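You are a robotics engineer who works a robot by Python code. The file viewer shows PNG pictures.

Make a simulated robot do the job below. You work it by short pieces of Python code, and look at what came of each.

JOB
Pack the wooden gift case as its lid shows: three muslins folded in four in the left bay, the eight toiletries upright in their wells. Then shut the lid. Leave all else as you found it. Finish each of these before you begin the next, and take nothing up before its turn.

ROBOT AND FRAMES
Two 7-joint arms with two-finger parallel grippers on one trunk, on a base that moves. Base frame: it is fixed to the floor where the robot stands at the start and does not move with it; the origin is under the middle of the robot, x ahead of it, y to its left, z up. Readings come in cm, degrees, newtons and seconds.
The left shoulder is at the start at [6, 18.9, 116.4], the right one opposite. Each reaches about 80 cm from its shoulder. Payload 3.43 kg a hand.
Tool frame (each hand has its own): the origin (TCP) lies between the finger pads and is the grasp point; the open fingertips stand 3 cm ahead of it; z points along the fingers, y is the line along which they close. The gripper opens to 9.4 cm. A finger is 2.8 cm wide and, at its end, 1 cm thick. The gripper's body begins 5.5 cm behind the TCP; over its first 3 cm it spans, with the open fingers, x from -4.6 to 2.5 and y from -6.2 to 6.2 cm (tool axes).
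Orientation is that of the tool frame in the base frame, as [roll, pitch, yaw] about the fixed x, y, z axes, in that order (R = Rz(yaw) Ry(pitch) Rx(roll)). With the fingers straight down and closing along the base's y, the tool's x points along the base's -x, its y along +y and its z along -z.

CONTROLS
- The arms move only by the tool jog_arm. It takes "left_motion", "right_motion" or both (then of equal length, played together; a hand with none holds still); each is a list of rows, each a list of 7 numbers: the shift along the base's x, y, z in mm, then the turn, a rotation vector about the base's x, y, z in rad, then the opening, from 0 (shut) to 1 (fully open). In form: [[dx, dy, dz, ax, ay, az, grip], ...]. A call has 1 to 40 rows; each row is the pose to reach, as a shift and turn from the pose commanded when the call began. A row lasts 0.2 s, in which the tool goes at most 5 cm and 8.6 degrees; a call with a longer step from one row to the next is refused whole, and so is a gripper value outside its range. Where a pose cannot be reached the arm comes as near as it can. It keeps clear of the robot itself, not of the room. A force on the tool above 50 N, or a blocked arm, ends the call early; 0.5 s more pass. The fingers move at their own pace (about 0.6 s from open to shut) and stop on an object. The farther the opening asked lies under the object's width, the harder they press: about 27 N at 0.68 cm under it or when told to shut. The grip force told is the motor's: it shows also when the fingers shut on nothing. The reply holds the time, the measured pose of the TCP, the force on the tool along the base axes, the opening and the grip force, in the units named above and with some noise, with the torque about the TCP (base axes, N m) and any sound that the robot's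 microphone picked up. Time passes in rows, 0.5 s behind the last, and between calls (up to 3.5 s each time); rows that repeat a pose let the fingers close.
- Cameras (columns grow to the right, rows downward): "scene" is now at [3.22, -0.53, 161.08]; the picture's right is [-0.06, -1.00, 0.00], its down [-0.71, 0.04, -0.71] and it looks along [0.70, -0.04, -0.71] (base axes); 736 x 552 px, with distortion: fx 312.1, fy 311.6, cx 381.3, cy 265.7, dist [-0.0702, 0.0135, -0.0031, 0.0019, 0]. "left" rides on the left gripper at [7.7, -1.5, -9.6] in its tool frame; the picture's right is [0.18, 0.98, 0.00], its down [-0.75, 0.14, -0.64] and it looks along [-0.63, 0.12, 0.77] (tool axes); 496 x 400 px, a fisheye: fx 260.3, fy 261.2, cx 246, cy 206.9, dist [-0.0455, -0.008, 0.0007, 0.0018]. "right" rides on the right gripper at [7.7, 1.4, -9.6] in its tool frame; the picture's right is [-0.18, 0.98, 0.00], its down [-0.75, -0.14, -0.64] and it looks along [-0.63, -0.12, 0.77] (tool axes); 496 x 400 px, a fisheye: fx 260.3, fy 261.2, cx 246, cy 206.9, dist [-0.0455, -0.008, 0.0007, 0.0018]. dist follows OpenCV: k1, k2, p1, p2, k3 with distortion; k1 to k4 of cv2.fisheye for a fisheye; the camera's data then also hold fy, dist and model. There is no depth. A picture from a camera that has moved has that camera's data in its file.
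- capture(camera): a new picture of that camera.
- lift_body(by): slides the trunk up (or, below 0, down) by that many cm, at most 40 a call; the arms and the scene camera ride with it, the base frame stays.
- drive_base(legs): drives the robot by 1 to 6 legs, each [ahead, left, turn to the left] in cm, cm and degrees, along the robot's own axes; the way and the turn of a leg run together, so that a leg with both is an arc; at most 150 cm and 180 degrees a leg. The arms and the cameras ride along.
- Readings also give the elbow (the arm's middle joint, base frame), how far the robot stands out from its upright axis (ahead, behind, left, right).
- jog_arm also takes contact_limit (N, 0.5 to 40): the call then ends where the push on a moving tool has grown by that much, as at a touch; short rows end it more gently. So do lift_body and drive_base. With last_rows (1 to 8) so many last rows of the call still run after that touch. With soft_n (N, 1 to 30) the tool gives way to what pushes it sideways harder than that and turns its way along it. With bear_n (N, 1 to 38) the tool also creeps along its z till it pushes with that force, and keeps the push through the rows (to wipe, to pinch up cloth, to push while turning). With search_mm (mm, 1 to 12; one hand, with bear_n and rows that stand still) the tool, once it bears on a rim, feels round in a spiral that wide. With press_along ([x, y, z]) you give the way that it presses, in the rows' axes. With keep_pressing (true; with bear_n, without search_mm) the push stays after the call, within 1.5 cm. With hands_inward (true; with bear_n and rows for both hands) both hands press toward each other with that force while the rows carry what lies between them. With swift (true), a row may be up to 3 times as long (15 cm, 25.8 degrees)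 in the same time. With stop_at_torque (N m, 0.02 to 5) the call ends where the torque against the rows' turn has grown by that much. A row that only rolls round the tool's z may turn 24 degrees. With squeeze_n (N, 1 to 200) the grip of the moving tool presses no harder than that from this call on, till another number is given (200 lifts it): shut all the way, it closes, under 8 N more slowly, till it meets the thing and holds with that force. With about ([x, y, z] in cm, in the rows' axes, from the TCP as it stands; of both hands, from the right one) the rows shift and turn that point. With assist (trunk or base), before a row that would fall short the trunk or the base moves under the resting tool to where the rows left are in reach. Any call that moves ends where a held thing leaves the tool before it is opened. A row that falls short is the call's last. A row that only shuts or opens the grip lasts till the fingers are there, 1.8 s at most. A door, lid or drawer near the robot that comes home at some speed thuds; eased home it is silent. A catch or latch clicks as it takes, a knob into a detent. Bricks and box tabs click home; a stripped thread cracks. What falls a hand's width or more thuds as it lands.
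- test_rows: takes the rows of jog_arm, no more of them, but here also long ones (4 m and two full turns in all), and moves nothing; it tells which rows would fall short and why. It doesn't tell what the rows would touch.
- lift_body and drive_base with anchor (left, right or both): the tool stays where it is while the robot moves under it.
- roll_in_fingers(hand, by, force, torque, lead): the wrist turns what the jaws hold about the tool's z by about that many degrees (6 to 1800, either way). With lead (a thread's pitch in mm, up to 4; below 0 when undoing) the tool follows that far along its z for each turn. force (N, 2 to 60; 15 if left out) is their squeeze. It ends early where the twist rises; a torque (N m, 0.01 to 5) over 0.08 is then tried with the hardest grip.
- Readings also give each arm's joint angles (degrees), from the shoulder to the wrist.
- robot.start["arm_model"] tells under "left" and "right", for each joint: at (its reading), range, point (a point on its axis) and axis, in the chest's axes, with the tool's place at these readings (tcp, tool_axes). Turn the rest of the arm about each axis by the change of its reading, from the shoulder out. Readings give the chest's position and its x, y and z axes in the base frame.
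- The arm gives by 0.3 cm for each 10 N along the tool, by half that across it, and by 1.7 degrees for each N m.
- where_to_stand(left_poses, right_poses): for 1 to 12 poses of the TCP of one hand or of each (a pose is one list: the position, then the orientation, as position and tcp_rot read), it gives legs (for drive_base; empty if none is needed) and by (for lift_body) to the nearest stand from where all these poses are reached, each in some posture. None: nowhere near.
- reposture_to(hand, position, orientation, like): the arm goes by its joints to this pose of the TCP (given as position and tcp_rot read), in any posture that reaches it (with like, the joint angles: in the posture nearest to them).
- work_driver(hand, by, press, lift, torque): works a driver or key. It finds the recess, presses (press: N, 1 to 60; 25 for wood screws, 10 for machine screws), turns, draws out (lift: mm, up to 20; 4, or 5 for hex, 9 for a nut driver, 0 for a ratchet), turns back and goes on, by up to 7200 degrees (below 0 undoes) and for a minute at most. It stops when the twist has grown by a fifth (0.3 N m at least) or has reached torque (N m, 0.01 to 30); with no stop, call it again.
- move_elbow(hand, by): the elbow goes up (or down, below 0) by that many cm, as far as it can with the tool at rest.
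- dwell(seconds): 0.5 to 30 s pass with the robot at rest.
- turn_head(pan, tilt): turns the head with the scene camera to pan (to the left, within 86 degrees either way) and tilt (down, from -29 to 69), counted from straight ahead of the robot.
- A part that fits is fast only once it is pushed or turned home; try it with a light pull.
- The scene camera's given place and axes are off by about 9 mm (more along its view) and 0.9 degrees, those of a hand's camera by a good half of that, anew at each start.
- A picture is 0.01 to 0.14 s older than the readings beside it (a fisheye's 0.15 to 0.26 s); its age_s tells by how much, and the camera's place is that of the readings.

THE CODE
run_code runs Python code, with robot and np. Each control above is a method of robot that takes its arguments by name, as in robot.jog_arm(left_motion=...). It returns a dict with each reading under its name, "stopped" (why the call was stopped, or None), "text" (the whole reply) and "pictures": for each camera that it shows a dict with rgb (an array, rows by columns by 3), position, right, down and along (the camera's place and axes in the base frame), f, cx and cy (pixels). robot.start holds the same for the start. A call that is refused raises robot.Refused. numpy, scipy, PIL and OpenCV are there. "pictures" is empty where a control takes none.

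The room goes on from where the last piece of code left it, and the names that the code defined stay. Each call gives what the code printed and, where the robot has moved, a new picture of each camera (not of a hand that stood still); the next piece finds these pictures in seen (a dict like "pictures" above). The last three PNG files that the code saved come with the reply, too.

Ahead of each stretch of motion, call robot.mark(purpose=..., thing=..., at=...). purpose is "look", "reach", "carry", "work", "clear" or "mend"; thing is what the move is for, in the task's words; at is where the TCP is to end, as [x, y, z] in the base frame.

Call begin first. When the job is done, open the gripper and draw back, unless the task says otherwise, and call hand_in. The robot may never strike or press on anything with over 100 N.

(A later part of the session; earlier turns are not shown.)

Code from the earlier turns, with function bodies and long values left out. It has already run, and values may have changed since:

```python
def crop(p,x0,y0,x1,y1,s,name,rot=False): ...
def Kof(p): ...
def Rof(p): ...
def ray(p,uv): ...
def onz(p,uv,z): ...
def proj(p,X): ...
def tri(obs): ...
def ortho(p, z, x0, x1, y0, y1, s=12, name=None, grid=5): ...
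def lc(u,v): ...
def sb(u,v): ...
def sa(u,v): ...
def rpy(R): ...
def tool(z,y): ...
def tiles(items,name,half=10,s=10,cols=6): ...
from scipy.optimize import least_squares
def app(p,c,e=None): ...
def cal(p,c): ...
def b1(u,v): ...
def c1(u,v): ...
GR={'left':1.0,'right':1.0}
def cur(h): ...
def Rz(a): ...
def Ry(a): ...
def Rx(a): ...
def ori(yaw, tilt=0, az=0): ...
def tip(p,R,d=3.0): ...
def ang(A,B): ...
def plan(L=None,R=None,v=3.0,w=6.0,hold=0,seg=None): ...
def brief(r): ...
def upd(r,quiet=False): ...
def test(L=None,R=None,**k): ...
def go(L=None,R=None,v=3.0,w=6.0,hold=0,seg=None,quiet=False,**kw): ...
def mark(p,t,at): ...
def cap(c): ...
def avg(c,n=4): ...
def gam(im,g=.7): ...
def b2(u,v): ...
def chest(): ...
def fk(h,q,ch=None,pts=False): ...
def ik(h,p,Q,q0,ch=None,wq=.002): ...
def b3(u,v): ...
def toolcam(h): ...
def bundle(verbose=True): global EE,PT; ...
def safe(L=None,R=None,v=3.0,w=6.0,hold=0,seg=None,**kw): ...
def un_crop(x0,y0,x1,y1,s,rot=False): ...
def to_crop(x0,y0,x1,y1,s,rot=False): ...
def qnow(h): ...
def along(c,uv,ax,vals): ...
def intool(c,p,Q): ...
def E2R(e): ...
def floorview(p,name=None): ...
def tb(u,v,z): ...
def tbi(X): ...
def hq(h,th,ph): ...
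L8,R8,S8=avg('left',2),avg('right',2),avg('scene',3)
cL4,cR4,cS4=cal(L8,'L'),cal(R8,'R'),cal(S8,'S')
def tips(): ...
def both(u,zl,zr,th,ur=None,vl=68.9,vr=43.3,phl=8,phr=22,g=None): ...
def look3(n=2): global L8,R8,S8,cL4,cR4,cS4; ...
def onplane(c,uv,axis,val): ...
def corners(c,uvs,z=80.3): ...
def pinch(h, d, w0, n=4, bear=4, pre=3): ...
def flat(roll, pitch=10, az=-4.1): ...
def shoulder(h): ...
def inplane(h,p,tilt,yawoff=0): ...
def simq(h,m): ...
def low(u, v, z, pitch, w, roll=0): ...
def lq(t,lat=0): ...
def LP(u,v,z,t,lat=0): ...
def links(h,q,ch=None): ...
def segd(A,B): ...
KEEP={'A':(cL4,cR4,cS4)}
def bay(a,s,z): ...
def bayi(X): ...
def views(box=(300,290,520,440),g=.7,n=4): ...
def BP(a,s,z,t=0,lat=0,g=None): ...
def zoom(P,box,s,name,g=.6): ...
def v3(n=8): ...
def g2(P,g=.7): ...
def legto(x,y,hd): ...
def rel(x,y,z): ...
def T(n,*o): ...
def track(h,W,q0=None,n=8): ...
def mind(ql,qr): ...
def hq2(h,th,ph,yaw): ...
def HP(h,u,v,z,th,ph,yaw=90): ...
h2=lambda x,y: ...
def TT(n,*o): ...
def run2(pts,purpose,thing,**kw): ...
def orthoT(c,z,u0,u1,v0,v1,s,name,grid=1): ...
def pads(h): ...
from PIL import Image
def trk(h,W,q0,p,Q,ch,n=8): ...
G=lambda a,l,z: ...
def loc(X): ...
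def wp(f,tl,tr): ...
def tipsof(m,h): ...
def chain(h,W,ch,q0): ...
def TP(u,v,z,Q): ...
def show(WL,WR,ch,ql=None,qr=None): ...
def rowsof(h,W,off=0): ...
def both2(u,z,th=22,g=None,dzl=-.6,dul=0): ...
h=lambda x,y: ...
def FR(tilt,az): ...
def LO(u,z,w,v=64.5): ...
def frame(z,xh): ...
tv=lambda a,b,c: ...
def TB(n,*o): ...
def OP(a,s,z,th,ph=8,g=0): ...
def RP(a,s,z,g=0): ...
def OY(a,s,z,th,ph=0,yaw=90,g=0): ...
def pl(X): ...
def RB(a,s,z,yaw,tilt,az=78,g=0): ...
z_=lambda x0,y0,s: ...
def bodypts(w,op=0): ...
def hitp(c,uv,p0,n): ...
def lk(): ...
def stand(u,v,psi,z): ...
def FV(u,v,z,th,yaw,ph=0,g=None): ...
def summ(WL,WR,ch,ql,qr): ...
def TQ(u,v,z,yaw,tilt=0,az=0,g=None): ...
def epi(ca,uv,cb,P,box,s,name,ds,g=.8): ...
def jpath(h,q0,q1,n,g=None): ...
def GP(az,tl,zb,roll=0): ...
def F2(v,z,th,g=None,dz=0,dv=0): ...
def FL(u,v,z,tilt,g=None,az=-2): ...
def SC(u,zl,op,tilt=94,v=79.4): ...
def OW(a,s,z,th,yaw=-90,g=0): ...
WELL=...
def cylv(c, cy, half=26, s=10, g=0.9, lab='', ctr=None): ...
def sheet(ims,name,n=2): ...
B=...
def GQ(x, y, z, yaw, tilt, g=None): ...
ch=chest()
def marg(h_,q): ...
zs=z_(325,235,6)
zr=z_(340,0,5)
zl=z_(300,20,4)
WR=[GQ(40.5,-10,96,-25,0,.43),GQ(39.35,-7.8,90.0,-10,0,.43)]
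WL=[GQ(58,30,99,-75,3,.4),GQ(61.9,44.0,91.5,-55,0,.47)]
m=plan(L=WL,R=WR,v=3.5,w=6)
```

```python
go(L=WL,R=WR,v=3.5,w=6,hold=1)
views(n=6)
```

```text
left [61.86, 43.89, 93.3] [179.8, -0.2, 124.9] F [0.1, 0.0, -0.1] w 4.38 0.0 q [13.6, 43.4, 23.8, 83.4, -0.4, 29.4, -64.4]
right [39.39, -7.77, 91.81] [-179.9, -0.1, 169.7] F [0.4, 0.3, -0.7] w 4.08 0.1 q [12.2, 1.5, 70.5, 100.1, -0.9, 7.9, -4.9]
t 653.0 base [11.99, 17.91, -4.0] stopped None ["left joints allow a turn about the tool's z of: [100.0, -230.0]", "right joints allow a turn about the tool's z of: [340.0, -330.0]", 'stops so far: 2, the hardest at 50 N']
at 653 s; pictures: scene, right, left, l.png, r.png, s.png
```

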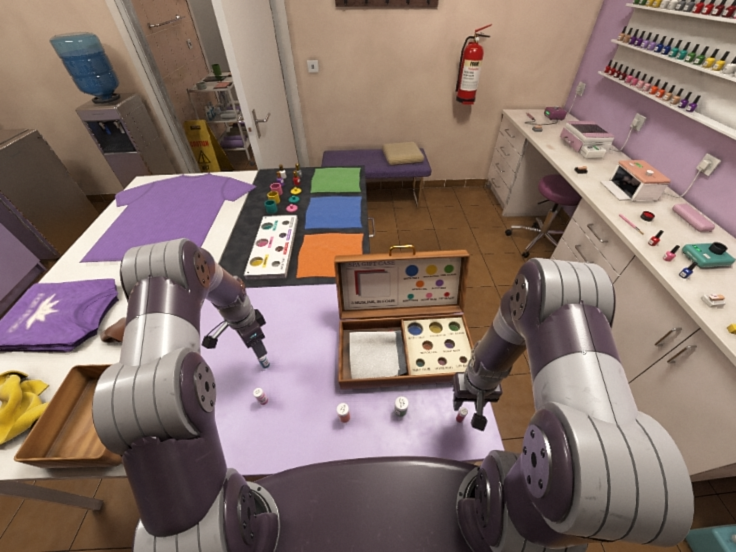

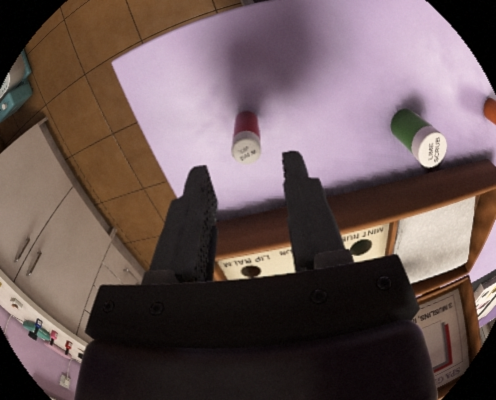

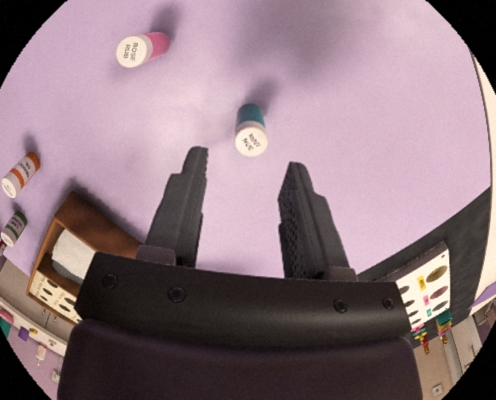

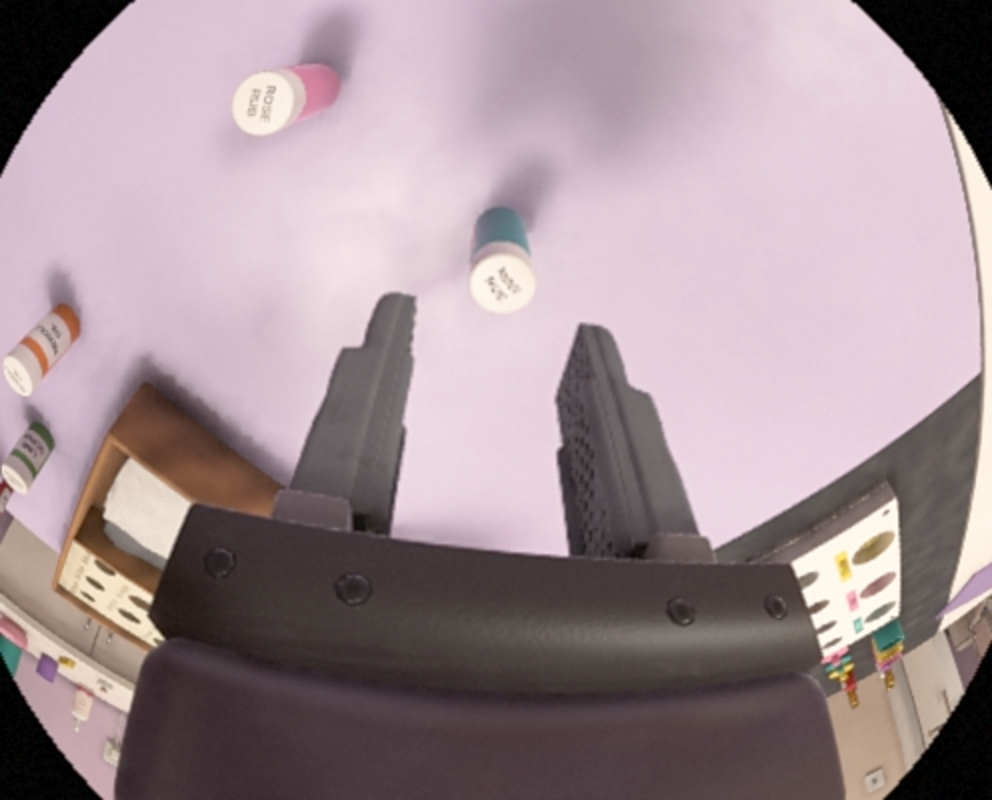

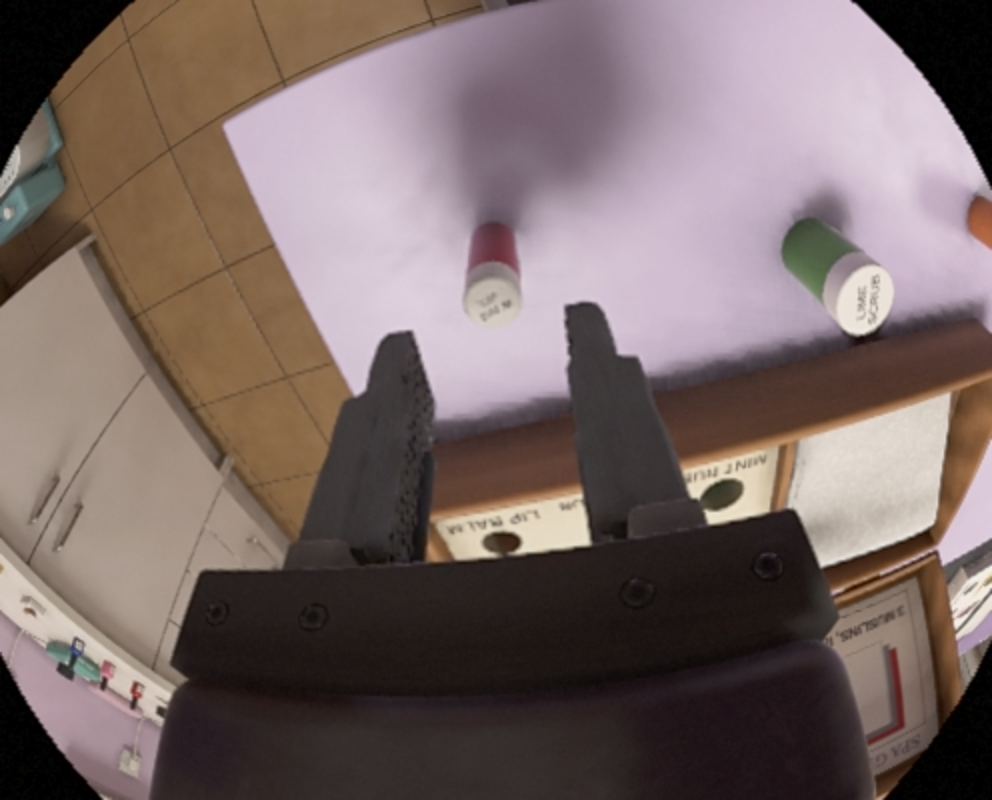

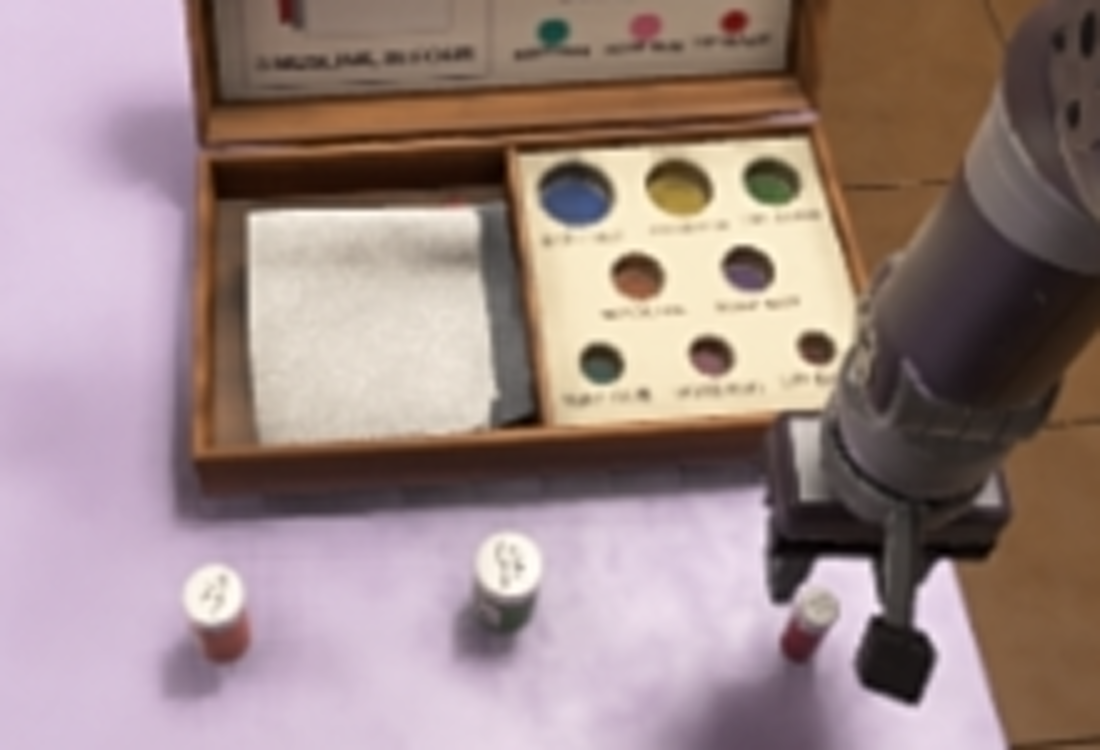

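```python
from scipy.ndimage import map_coordinates,gaussian_filter
def cylpts(c,P,parts,A=np.eye(3)):
    x,y,r,z0,z1=P[:5];o=np.array(c['position']);d=o[:2]-[x,y];az=np.arctan2(d[1],d[0]);be=np.arccos(min(r/np.linalg.norm(d),.99));out=[]
    C=lambda a,z:np.c_[x+r*np.cos(a),y+r*np.sin(a),np.broadcast_to(z,np.shape(a))]
    if 't' in parts: out.append(C(az+np.linspace(-np.pi,np.pi,48),z1))
    if 'b' in parts: out.append(C(az+np.linspace(-be,be,30),z0))
    if 's' in parts:
        for sg in (-1,1): out.append(C(np.full(14,az+sg*be),np.linspace(z0+.2,z1-.3,14)))
    if 'l' in parts:
        for sg in (-1,1): out.append(C(np.full(10,az+sg*be),np.linspace(z0+.2,z0+2.5,10)))
    return out
def edges(c,curves,rng,sig=.5):
    im=c.setdefault('_g',gaussian_filter(c['rgb'].astype(float),(sig,sig,0)));T_=[];N_=[];W_=[]
    for X in curves:
        u=proj(c,X);t=np.gradient(u,axis=0);t/=np.linalg.norm(t,axis=1,keepdims=True)+1e-9;n=np.c_[t[:,1],-t[:,0]]
        s=np.arange(-rng,rng+.01,.1);q=u[:,None]+n[:,None]*s[None,:,None]
        v=np.stack([map_coordinates(im[...,k],[q[...,1],q[...,0]],order=3,mode='nearest') for k in range(3)],-1)
        g=np.linalg.norm(np.gradient(v,axis=1),axis=2)*10;k=(g*np.exp(-.5*(s/(1.3*rng))**2)).argmax(1)
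        T_.append(u+n*s[k][:,None]);N_.append(n);W_.append(np.clip(g[np.arange(len(k)),k]/15,0,1)*((k>0)&(k<len(s)-1)))
    return np.vstack(T_),np.vstack(N_),np.concatenate(W_)
def fitcyl(c,P,free=(0,1,2,4),parts='tbs',rngs=(4,3,2,1.5,1.5)):
    P=np.array(P,float);free=list(free);c.pop('_g',None)
    for rng in rngs:
        t,n,w=edges(c,cylpts(c,P,parts),rng)
        def f(v):
            Q=P.copy();Q[free]=v;return ((proj(c,np.vstack(cylpts(c,Q,parts)))-t)*n).sum(1)*w
        s=least_squares(f,P[free],loss='soft_l1',f_scale=.3);P[free]=s.x
    c.pop('_g',None)
    return P.round(2).tolist(),round(float(np.median(abs(s.fun[w>.3]))),2)
KEEP['P1']=(dict(cL4),dict(cR4),dict(cS4))
ims=[]
for nm,c,P in (('lip',cR4,[39.3,-7.8,1.,80,86]),('lime',cR4,[43.7,7,1.68,80,86]),('mint',cL4,[62,44.1,1.18,80,86]),('rose',cL4,[51.3,43.6,1.18,80,86])):
    F,e=fitcyl(c,P,rngs=(7,5,4,3,2,1.5,1.5));print(nm,F,e);ims.append(cylv(c,[F],36,7,lab=nm))
sheet(ims,'a.png')
```

```text
lip [39.26, -7.85, 0.98, 80.0, 85.87] 0.19
lime [43.79, 7.0, 1.66, 80.0, 85.4] 0.1
mint [62.2, 44.03, 1.16, 80.0, 85.94] 0.1
rose [51.31, 43.48, 1.17, 80.0, 85.88] 0.19
at 653 s; pictures: a.png
```

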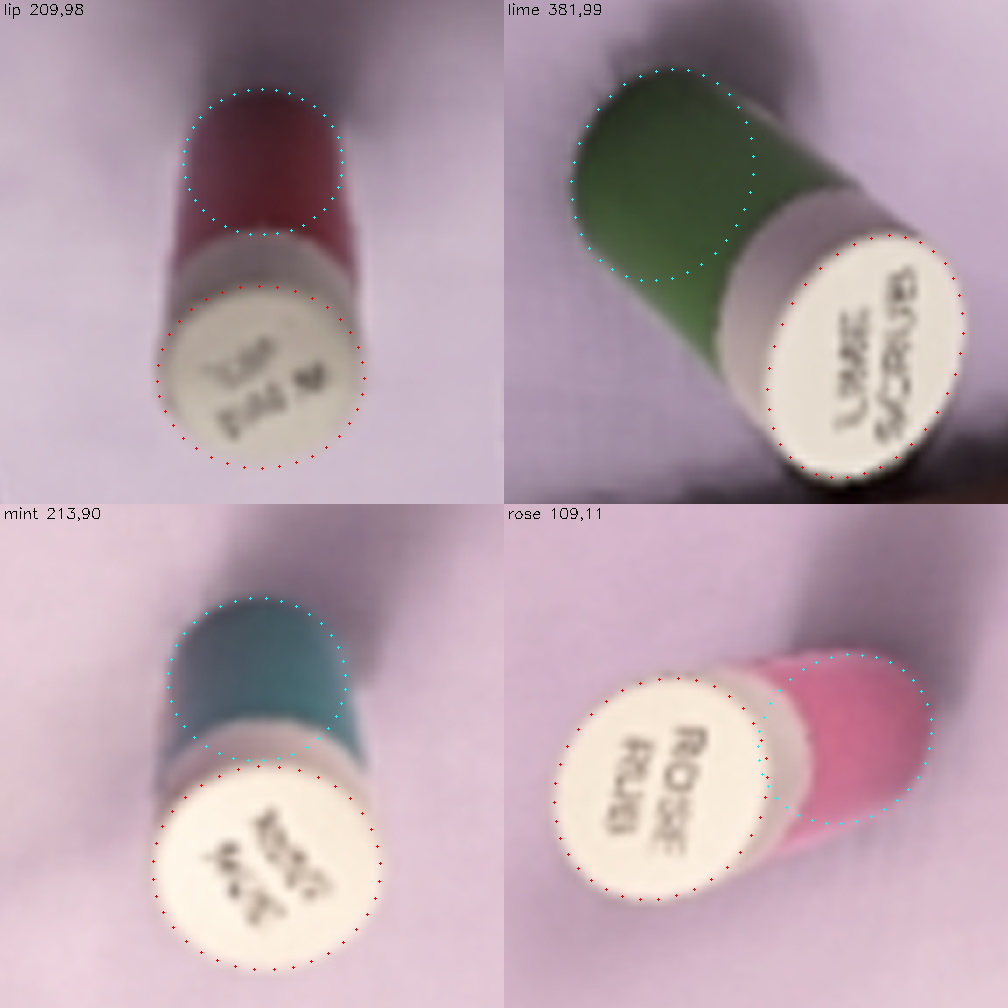

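```python
B['lip']=[39.26,-7.85,.98,80,85.87];B['lime']=[43.79,7.,1.66,80,85.4];B['mint']=[62.2,44.03,1.16,80,85.94];B['rose']=[51.31,43.48,1.17,80,85.88]
def pick(hd,W,sq=15,v=2.0):
    k='L' if hd=='left' else 'R';m=plan(**{k:W},v=v);rows=m[hd+'_motion'];rows.append(rows[-1][:6]+[0])
    t=robot.test_rows(**m)['text'];assert 'every row is in reach' in t,t
    r=robot.jog_arm(**m,squeeze_n=sq);GR[hd]=0;return upd(r)
W=[GQ(39.26,-7.85,84.8,-10,0,.43)]
mark('reach','lip balm',W[-1][0])
pick('right',W)
look3(6);zoom(R8,(166,100,326,290),5,'r.png',.6)
```

```text
left [61.87, 43.91, 93.32] [179.9, -0.2, 124.9] F [-0.1, 0.0, 0.0] w 4.38 0.1 q [13.6, 44.7, 19.6, 86.4, -0.4, 29.1, -64.5]
right [39.23, -7.87, 86.68] [-179.9, 0.0, 170.2] F [-0.4, -0.6, 1.4] w 1.89 13.2 q [12.6, 9.8, 76.0, 91.5, -2.3, 2.5, -4.5]
t 655.6 base [11.99, 17.91, -4.0] stopped None ["right joints allow a turn about the tool's z of: [340.0, -320.0]", 'stops so far: 2, the hardest at 50 N']
at 656 s; pictures: scene, right, r.png
```

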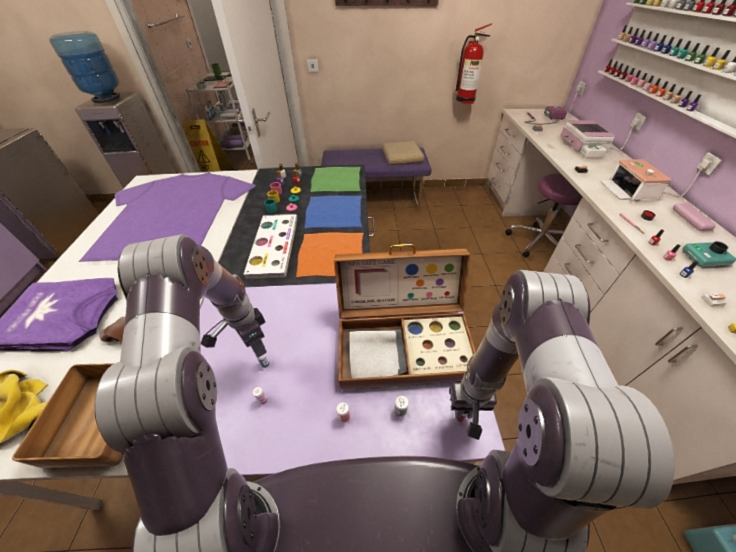

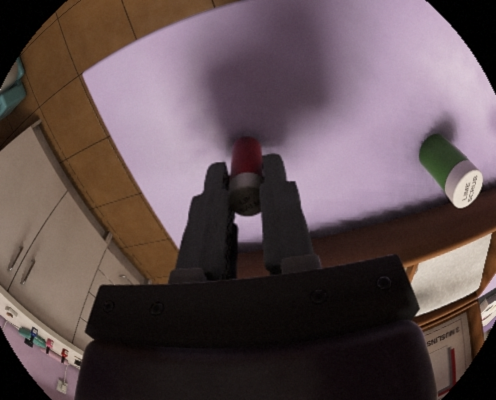

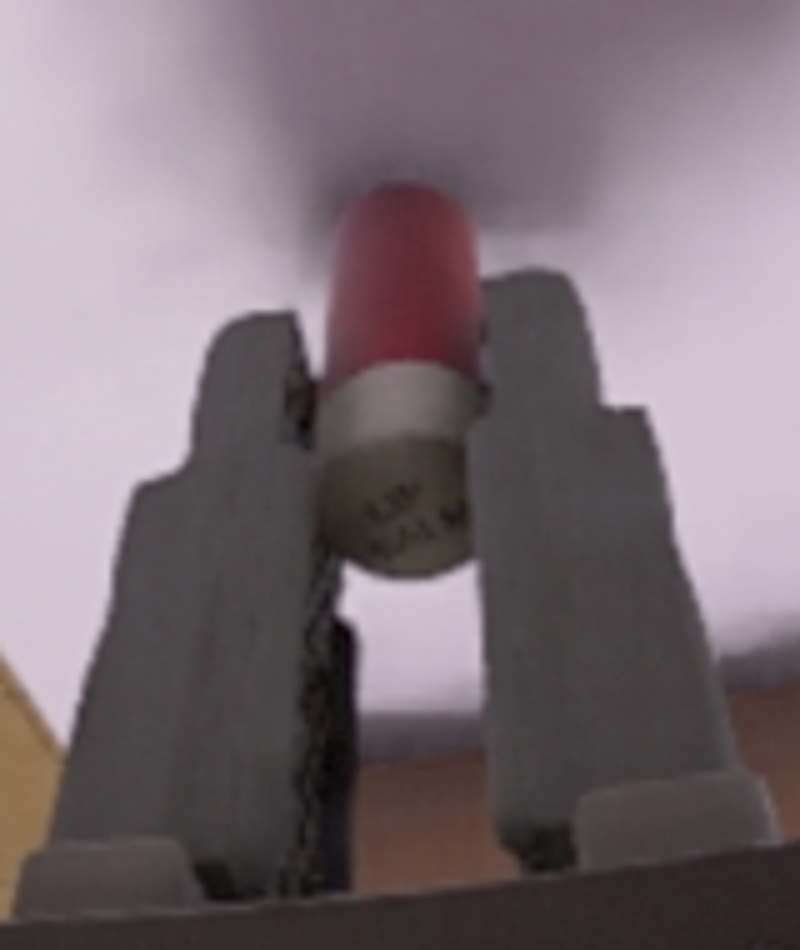

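```python
F,e=fitcyl(cR4,B['lip'],free=(0,1,2),parts='bl',rngs=(3,2,1.5));print(F,e)
p,Q=cur('right');HB=Q.T@(np.array([F[0],F[1],80])-p);print('in hand',HB)
def over(x,y,zb,yaw,g=0):
    Q=ori(yaw);return (np.array([x,y,zb])-Q@HB,Q,g)
w=WELL['lip']
W=[over(39.5,-7.9,83,-10),over(44,-9.5,87.5,-10),over(51.5,-12,87.6,-10),over(w[0],w[1],85.8,-10)]
mark('carry','lip balm',over(w[0],w[1],82.3,-10)[0])
safe(R=W,v=3,hold=1)
look3(6);zoom(R8,(126,40,366,290),4,'r.png',.7)
```

```text
[39.26, -7.94, 0.97, 80.0, 85.87] 0.19
in hand [-0.0414769  -0.05221338  6.6801013 ]
left [61.85, 43.9, 93.33] [179.8, -0.2, 124.9] F [-0.1, 0.1, 0.0] w 4.38 0.0 q [13.7, 44.6, 19.6, 86.6, -0.4, 29.1, -64.5]
right [53.75, -12.62, 92.38] [179.5, 0.0, 170.3] F [0.1, 0.2, -0.8] w 1.89 13.1 q [13.6, 24.2, 54.2, 72.9, 1.0, 28.6, -8.6]
t 657.9 base [11.99, 17.91, -4.0] stopped None ["right joints allow a turn about the tool's z of: [180.0, -160.0]", 'stops so far: 2, the hardest at 50 N']
at 658 s; pictures: scene, right, r.png
```

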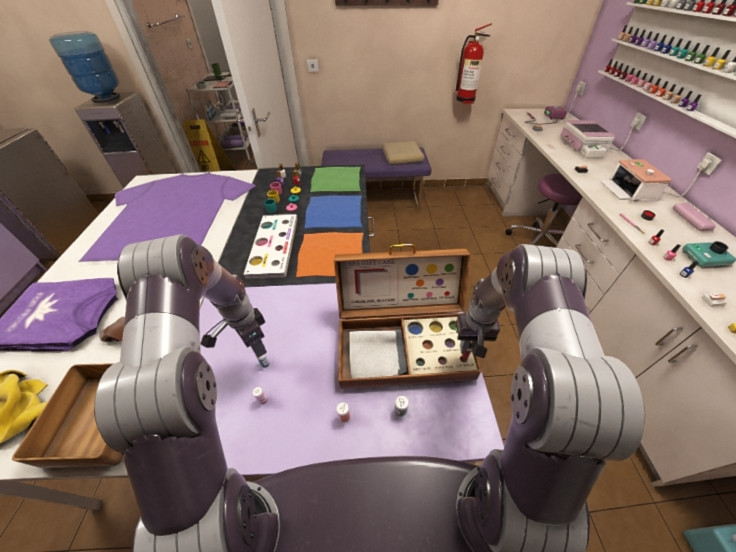

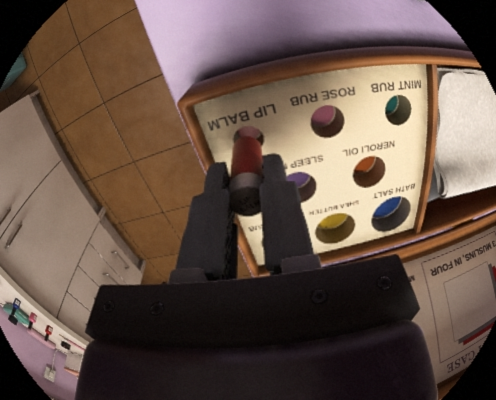

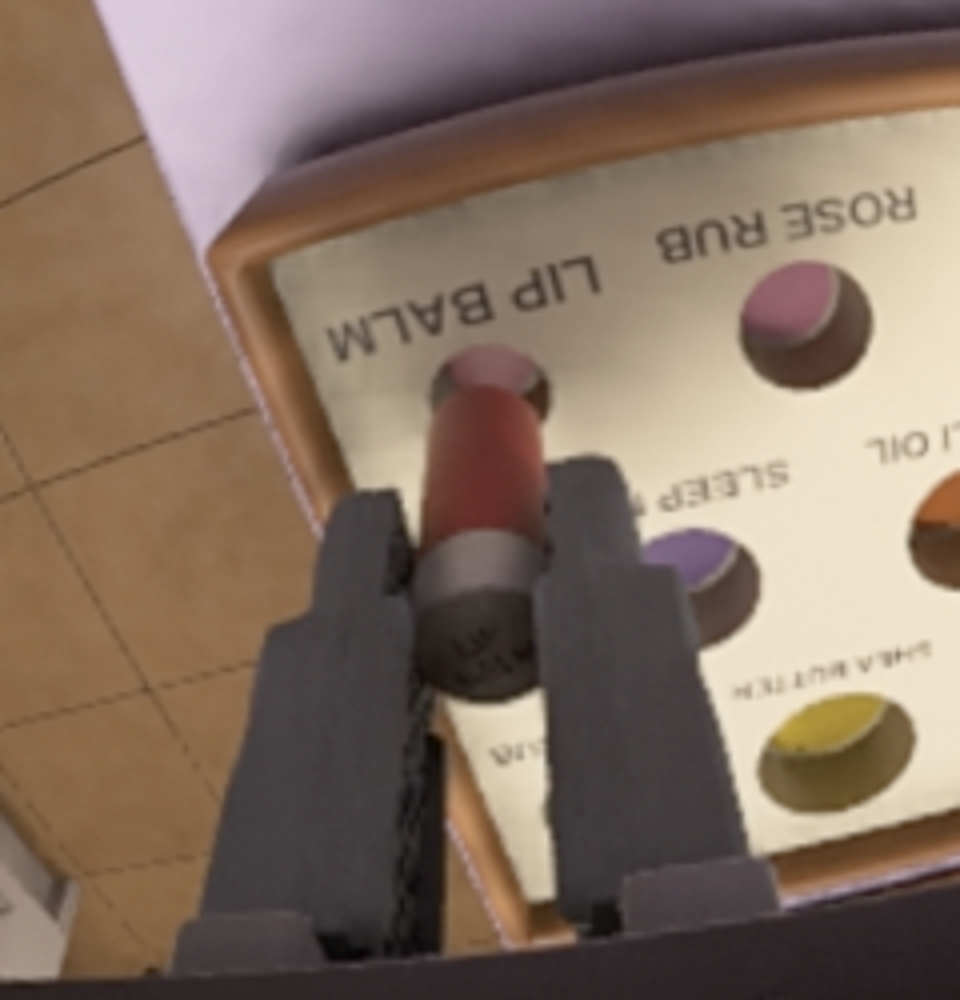

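```python
def circ(c,w,z,half=np.pi):
    x,y,D=w;o=np.array(c['position']);az=np.arctan2(o[1]-y,o[0]-x);a=az+np.linspace(-half,half,int(14*half))
    return np.c_[x+D/2*np.cos(a),y+D/2*np.sin(a),np.full(len(a),z)]
def fitplate(c,names,tgt,half=1.5,d0=(0,0,0),freez=True,rngs=(4,3,2,1.5,1.5)):
    d=np.array(d0,float);c.pop('_g',None)
    cv=lambda d:[circ(c,np.add(WELL[n],[d[0],d[1],0]),84.3+d[2],half if n==tgt else np.pi) for n in names+[tgt]]
    for rng in rngs:
        t,n,w=edges(c,cv(d),rng)
        s=least_squares(lambda v:np.r_[((proj(c,np.vstack(cv(v)))-t)*n).sum(1)*w,(v[2]-d0[2])*(.01 if freez else 100)],d,loss='soft_l1',f_scale=.3);d=s.x
    W_=np.add(WELL[tgt],[d[0],d[1],0]);z=84.3+d[2];e=np.median(abs(s.fun[:-1]));v=W_[:2].copy()
    for rng in (2,1.5):
        t,n,w=edges(c,[circ(c,[*v,W_[2]],z,half)],rng)
        v=least_squares(lambda v:((proj(c,circ(c,[*v,W_[2]],z,half))-t)*n).sum(1)*w,v,loss='soft_l1',f_scale=.3).x
    c.pop('_g',None);return d.round(2),round(e,2),W_[:2].round(2),v.round(2),round(z,2)
def align(hd,nm,names,half=1.5,d0=(0,0,0),freez=True,hw=45,s=10):
    c=cR4 if hd=='right' else cL4;p,Q=cur(hd);X=p+Q@HB;r=B[nm][2];H=B[nm][4]-B[nm][3]
    F,e=fitcyl(c,[X[0],X[1],r,X[2],X[2]+H],free=(0,1),parts='bl',rngs=(3,2,1.5))
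    d,e2,w1,w2,z=fitplate(c,names,nm,half,d0,freez)
    print('bottle',F,e,'expected',X.round(2));print('plate shift',d,e2,'well',w1,w2,z,'-> move by',(w1-F[:2]).round(2),(w2-F[:2]).round(2))
    Image.fromarray(cylv(c,[F,[*w1,WELL[nm][2]/2,z,z]]+[[*(np.add(WELL[n][:2],d[:2])),WELL[n][2]/2,z,z] for n in names],hw,s,.7)).save('a.png')
    return np.array(F),w1,w2,z
F,w1,w2,zp=align('right','lip',['rose','mint','neroli','yellow','blue'])
```

```text
bottle [53.79, -12.66, 0.98, 85.7, 91.57] 0.11 expected [ 53.79 -12.62  85.7 ]
plate shift [-0.02  0.11 -0.  ] 0.1 well [ 53.78 -12.54] [ 53.78 -12.52] 84.3 -> move by [-0.01  0.12] [-0.01  0.14]
at 658 s; pictures: a.png
```

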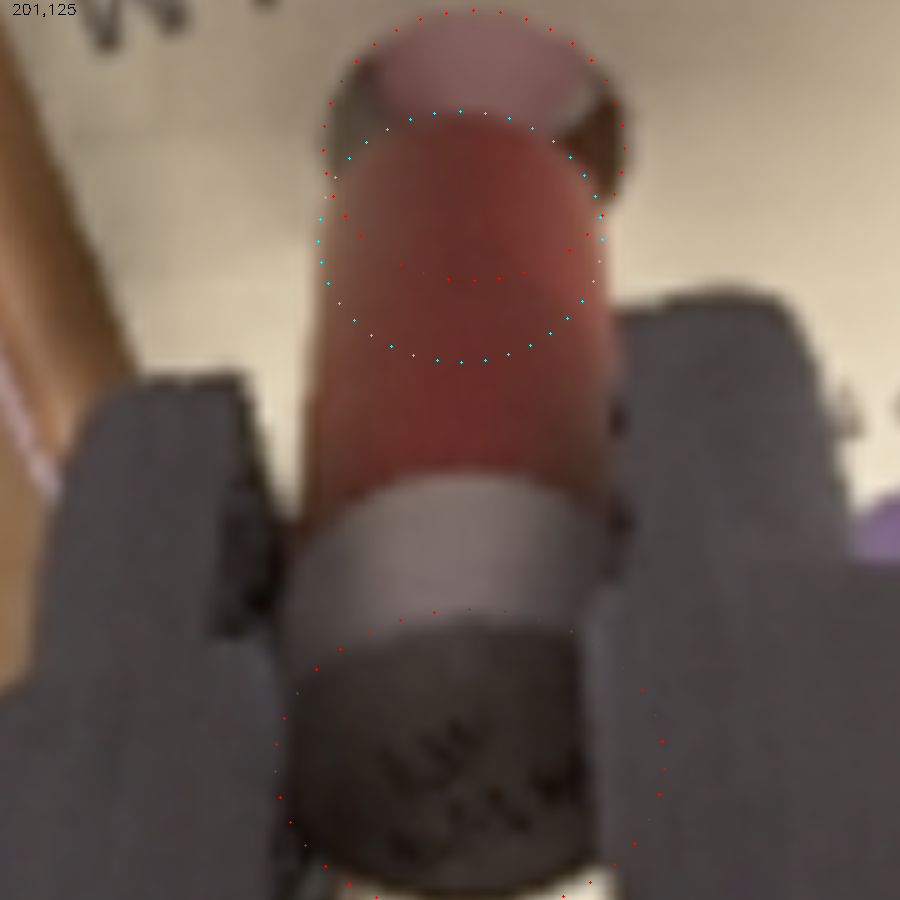

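```python
def lower(hd,dxy,dz,lim=4):
    p,Q=cur(hd);g=GR[hd];n=int(np.ceil(dz/.45));zs_=np.linspace(0,dz,n+1)[1:]
    rows=[[round(dxy[0]*10*min(1,(i+1)/1.),2),round(dxy[1]*10*min(1,(i+1)/1.),2),round(-z*10,2),0,0,0,g] for i,z in enumerate(zs_)]
    r=upd(robot.jog_arm(**{hd+'_motion':rows},contact_limit=lim));p,Q=cur(hd);print('foot at',(p+Q@HB).round(2));return r
mark('carry','lip balm',over(53.78,-12.53,82.3,-10)[0])
lower('right',(-.01,.13),3.8)
look3(3);zoom(R8,(126,40,366,290),4,'r.png',.7)
```

```text
left [61.85, 43.9, 93.35] [179.8, -0.2, 124.9] F [-0.3, -0.1, -0.1] w 4.38 0.1 q [13.7, 44.6, 19.6, 86.6, -0.4, 29.0, -64.5]
right [53.8, -12.57, 88.74] [179.6, 0.1, 170.2] F [-0.2, 0.0, 1.8] w 1.89 13.5 q [13.4, 30.3, 55.0, 69.4, 1.0, 25.1, -8.4]
t 660.0 base [11.99, 17.91, -4.0] stopped None ["right joints allow a turn about the tool's z of: [180.0, -160.0]", 'stops so far: 2, the hardest at 50 N']
foot at [ 53.85 -12.58  82.06]
at 660 s; pictures: scene, right, r.png
```

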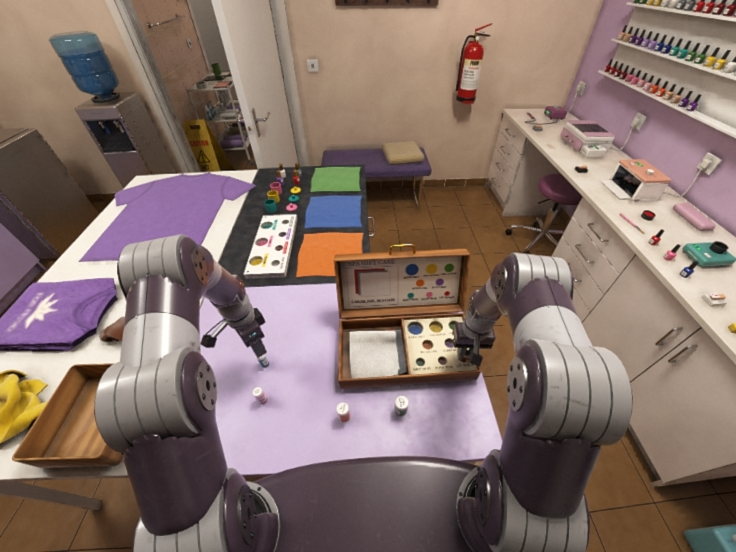

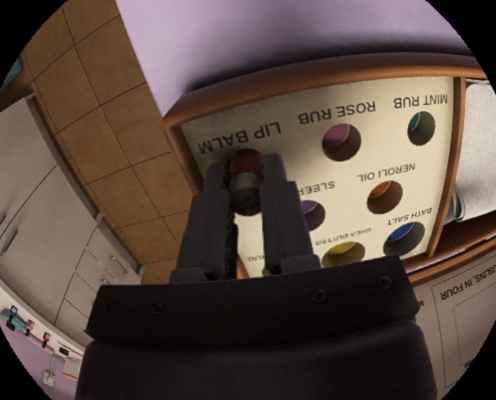

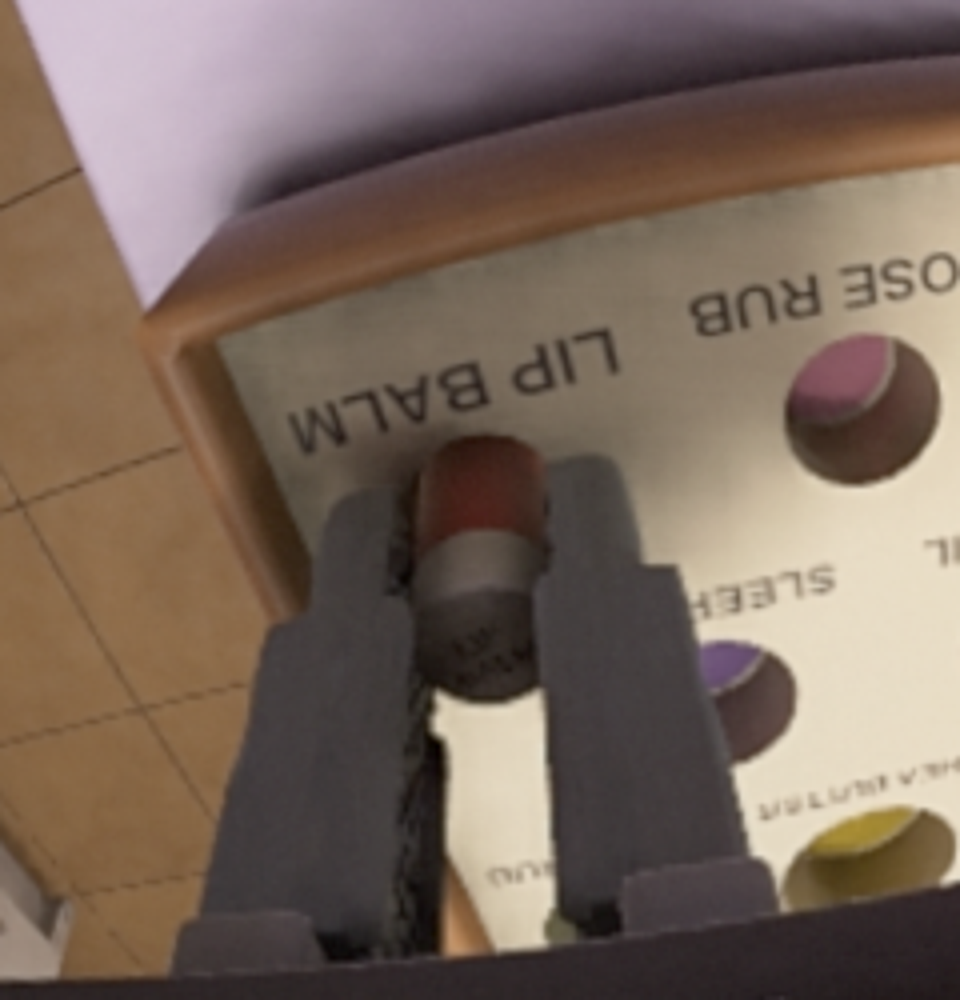

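```python
def leave(hd,g,W,v=3.5,w=6,up=4.2,other=None,**kw):
    # open where it stands, rise straight, then flow on
    k='L' if hd=='left' else 'R';p,Q=cur(hd);g0=GR[hd];GR[hd]=g
    d={k:[(p+[0,0,up],Q,g)]+W}
    if other is not None: d['R' if k=='L' else 'L']=other
    m=plan(**d,v=[1.6]+[v]*len(W),w=w,hold=1);GR[hd]=g0
    for key in m:
        hh=key.split('_')[0];m[key]=[[0,0,0,0,0,0,g if hh==hd else GR[hh]]]*2+m[key]
    t=robot.test_rows(**m)['text'];assert 'every row is in reach' in t,t
    r=robot.jog_arm(**m,**kw)
    for key in m: GR[key.split('_')[0]]=m[key][-1][6]
    return upd(r)
W=[GQ(50,-6,92.5,-5,0,.45),GQ(43.8,7.0,89.5,0,0,.57)]
mark('reach','lime scrub',W[-1][0])
leave('right',.34,W)
look3(6)
F,e=fitcyl(cR4,B['lime'],rngs=(5,4,3,2,1.5));print(F,e)
F2,e=fitcyl(cR4,B['neroli'][:2]+[1.48,80,85.8],rngs=(6,5,4,3,2,1.5));print(F2,e)
sheet([cylv(cR4,[F],42,6,.7),cylv(cR4,[F2],42,6,.7)],'a.png');crop(S8,390,305,490,385,9,'s.png')
```

```text
left [61.87, 43.97, 93.3] [179.9, -0.2, 124.9] F [-0.2, 0.1, 0.0] w 4.38 0.1 q [13.6, 45.3, 18.2, 87.4, -0.4, 28.9, -64.4]
right [43.74, 7.09, 91.18] [-179.6, 0.0, 179.9] F [0.3, 0.4, -0.7] w 5.28 0.1 q [-21.0, 8.0, 67.2, 90.9, -1.5, 13.9, 18.6]
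t 663.2 base [11.99, 17.91, -4.0] stopped None ["right joints allow a turn about the tool's z of: [150.0, -190.0]", 'stops so far: 2, the hardest at 50 N']
[43.42, 7.27, 1.69, 80.0, 85.35] 0.16
[43.69, 22.17, 1.46, 80.0, 85.97] 0.1
at 663 s; pictures: scene, right, a.png, s.png
```

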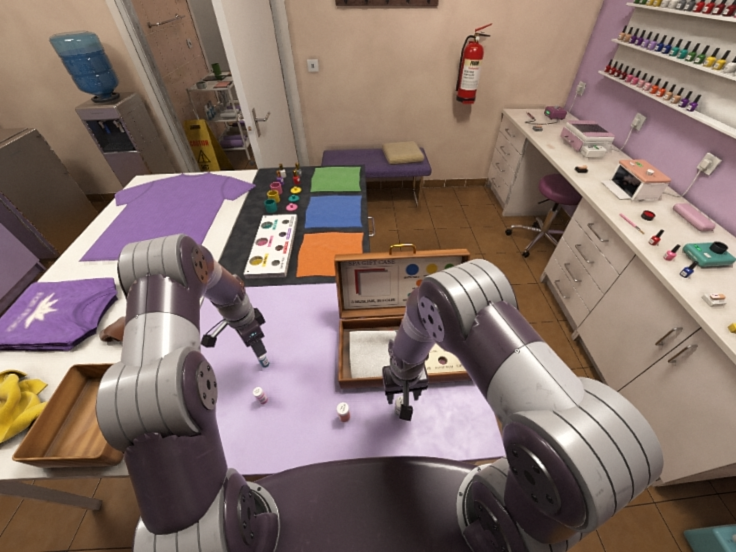

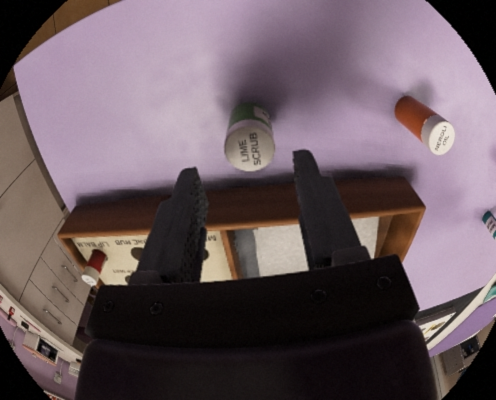

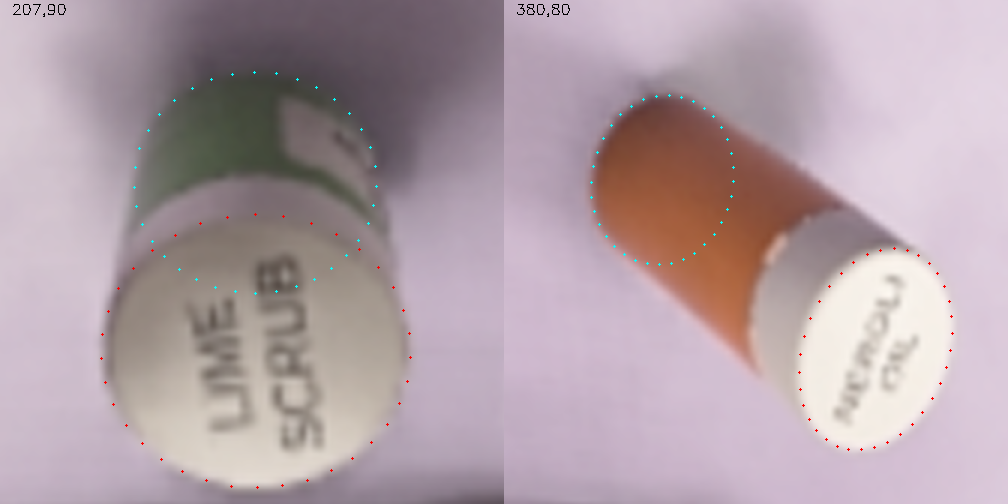

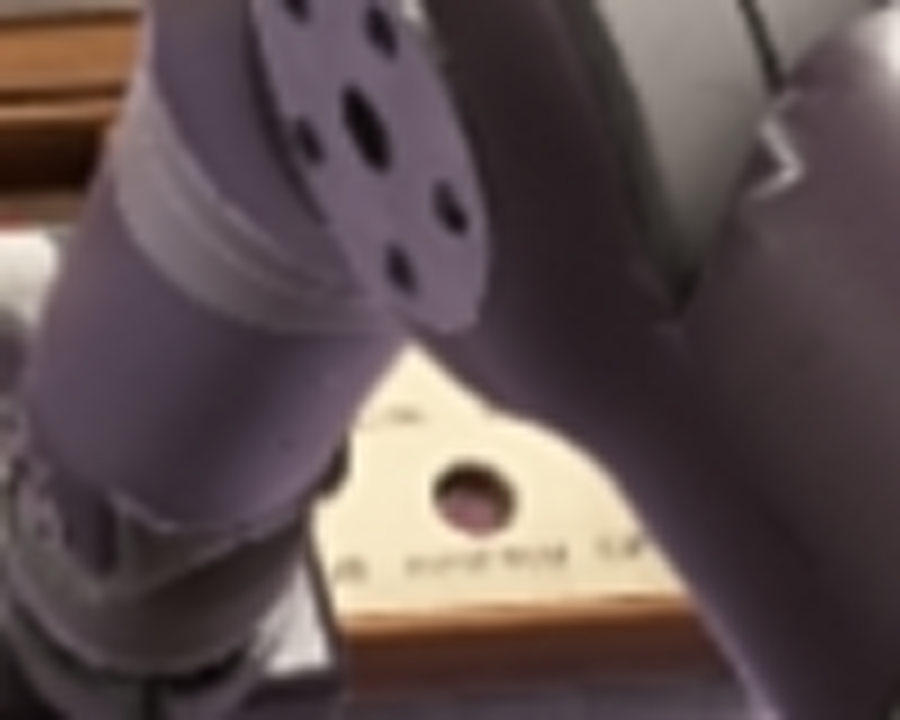

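```python
B['lime']=F;B['neroli']=F2
W=[GQ(F[0],F[1],85.15,0,0,.57)]
mark('reach','lime scrub',W[-1][0])
pick('right',W)
look3(6)
def inhand(hd,nm):
    global HB
    c=cR4 if hd=='right' else cL4
    F,e=fitcyl(c,B[nm],free=(0,1),parts='bl',rngs=(3,2,1.5));print(F,e)
    p,Q=cur(hd);HB=Q.T@(np.array([F[0],F[1],80])-p);print('in hand',HB.round(2))
    Image.fromarray(cylv(c,[F],55,7,.6)).save('a.png')
inhand('right','lime')
```

```text
left [61.88, 43.97, 93.3] [179.9, -0.2, 124.9] F [-0.4, 0.1, 0.0] w 4.38 0.1 q [13.6, 45.3, 18.2, 87.4, -0.4, 28.9, -64.5]
right [43.44, 7.35, 86.96] [180.0, 0.0, 179.9] F [0.4, 0.2, -0.9] w 3.3 16.5 q [-21.4, 16.1, 69.5, 85.5, 0.1, 8.7, 17.5]
t 665.9 base [11.99, 17.91, -4.0] stopped None ["right joints allow a turn about the tool's z of: [310.0, -190.0]", 'stops so far: 2, the hardest at 50 N']
[43.66, 7.34, 1.69, 80.0, 85.35] 0.22
in hand [-0.22 -0.01  6.96]
at 666 s; pictures: scene, right, a.png
```

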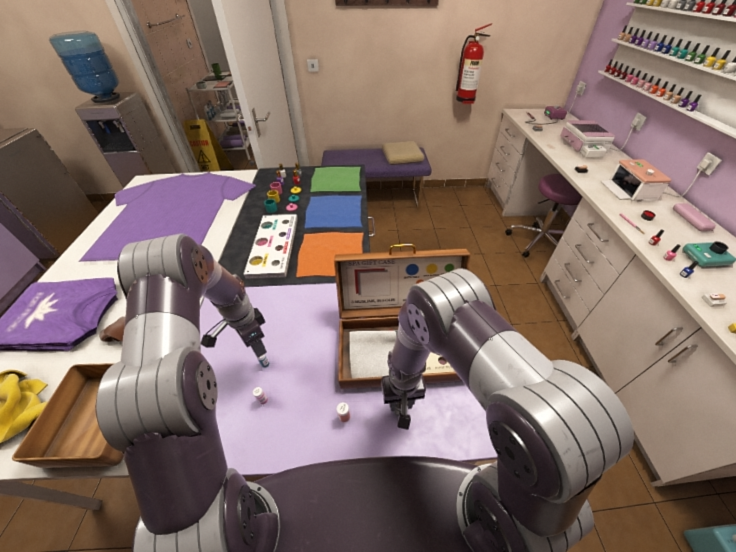

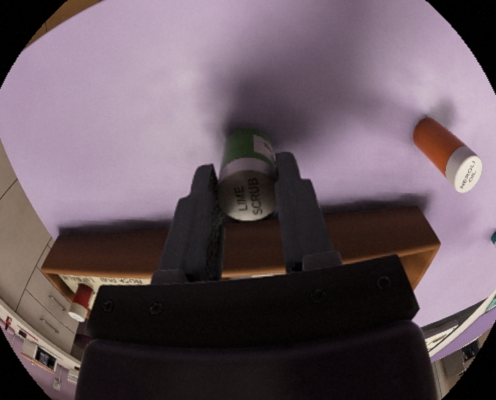

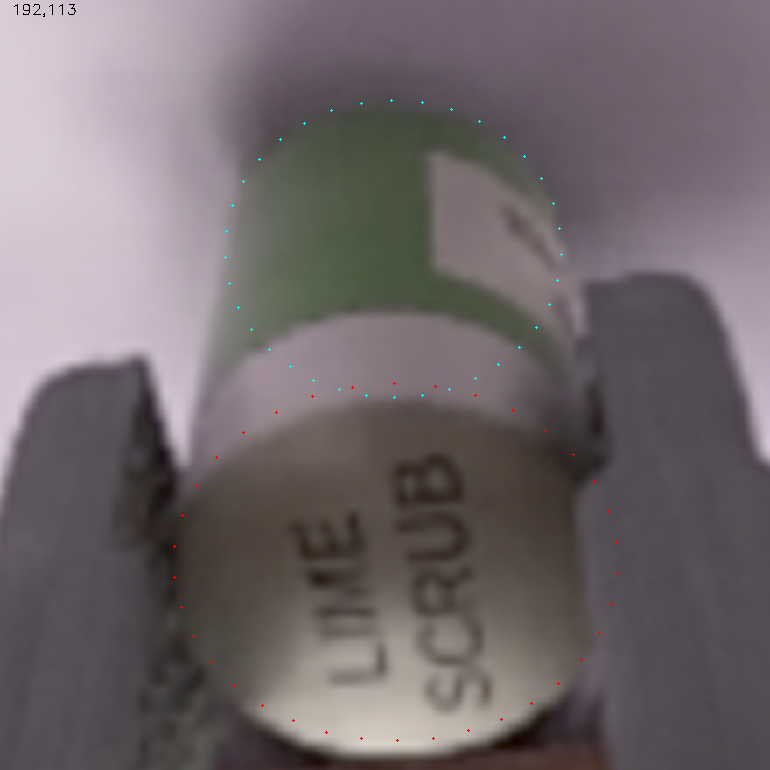

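```python
print(fitcyl(cR4,B['lime'],free=(0,1,4),parts='tb',rngs=(4,3,2,1.5)))
w=WELL['lime']
W=[over(43.9,7.1,83,0),over(47,4.5,87.6,-2),over(57,-5,88.2,-6),over(63.8,-12.4,87.3,-8),over(w[0],w[1]+.1,85.9,-8)]
mark('carry','lime scrub',over(w[0],w[1],82.1,-8)[0])
safe(R=W,v=3,hold=2)
look3(6);zoom(R8,(126,40,366,290),4,'r.png',.7)
F,w1,w2,zp=align('right','lime',['purple','neroli','rose','yellow'],hw=55,s=8)
```

```text
([43.69, 7.11, 1.69, 80.0, 85.35], 0.42)
left [61.86, 43.91, 93.32] [179.8, -0.2, 124.9] F [-0.2, 0.1, -0.2] w 4.38 0.0 q [13.7, 45.2, 18.3, 87.6, -0.4, 28.8, -64.5]
right [64.9, -13.44, 92.81] [179.7, 0.1, 172.4] F [0.3, 0.3, -1.2] w 3.3 15.9 q [10.5, 47.2, 36.6, 50.2, 0.5, 45.8, -7.2]
t 669.4 base [11.99, 17.91, -4.0] stopped None ["right joints allow a turn about the tool's z of: [170.0, -160.0]", 'stops so far: 2, the hardest at 50 N']
bottle [65.16, -13.48, 1.69, 85.85, 91.2] 0.13 expected [ 65.13 -13.44  85.85]
plate shift [0.08 0.19 0.09] 0.1 well [ 65.2  -13.26] [ 65.19 -13.25] 84.39 -> move by [0.04 0.22] [0.03 0.23]
at 669 s; pictures: scene, right, r.png, a.png
```

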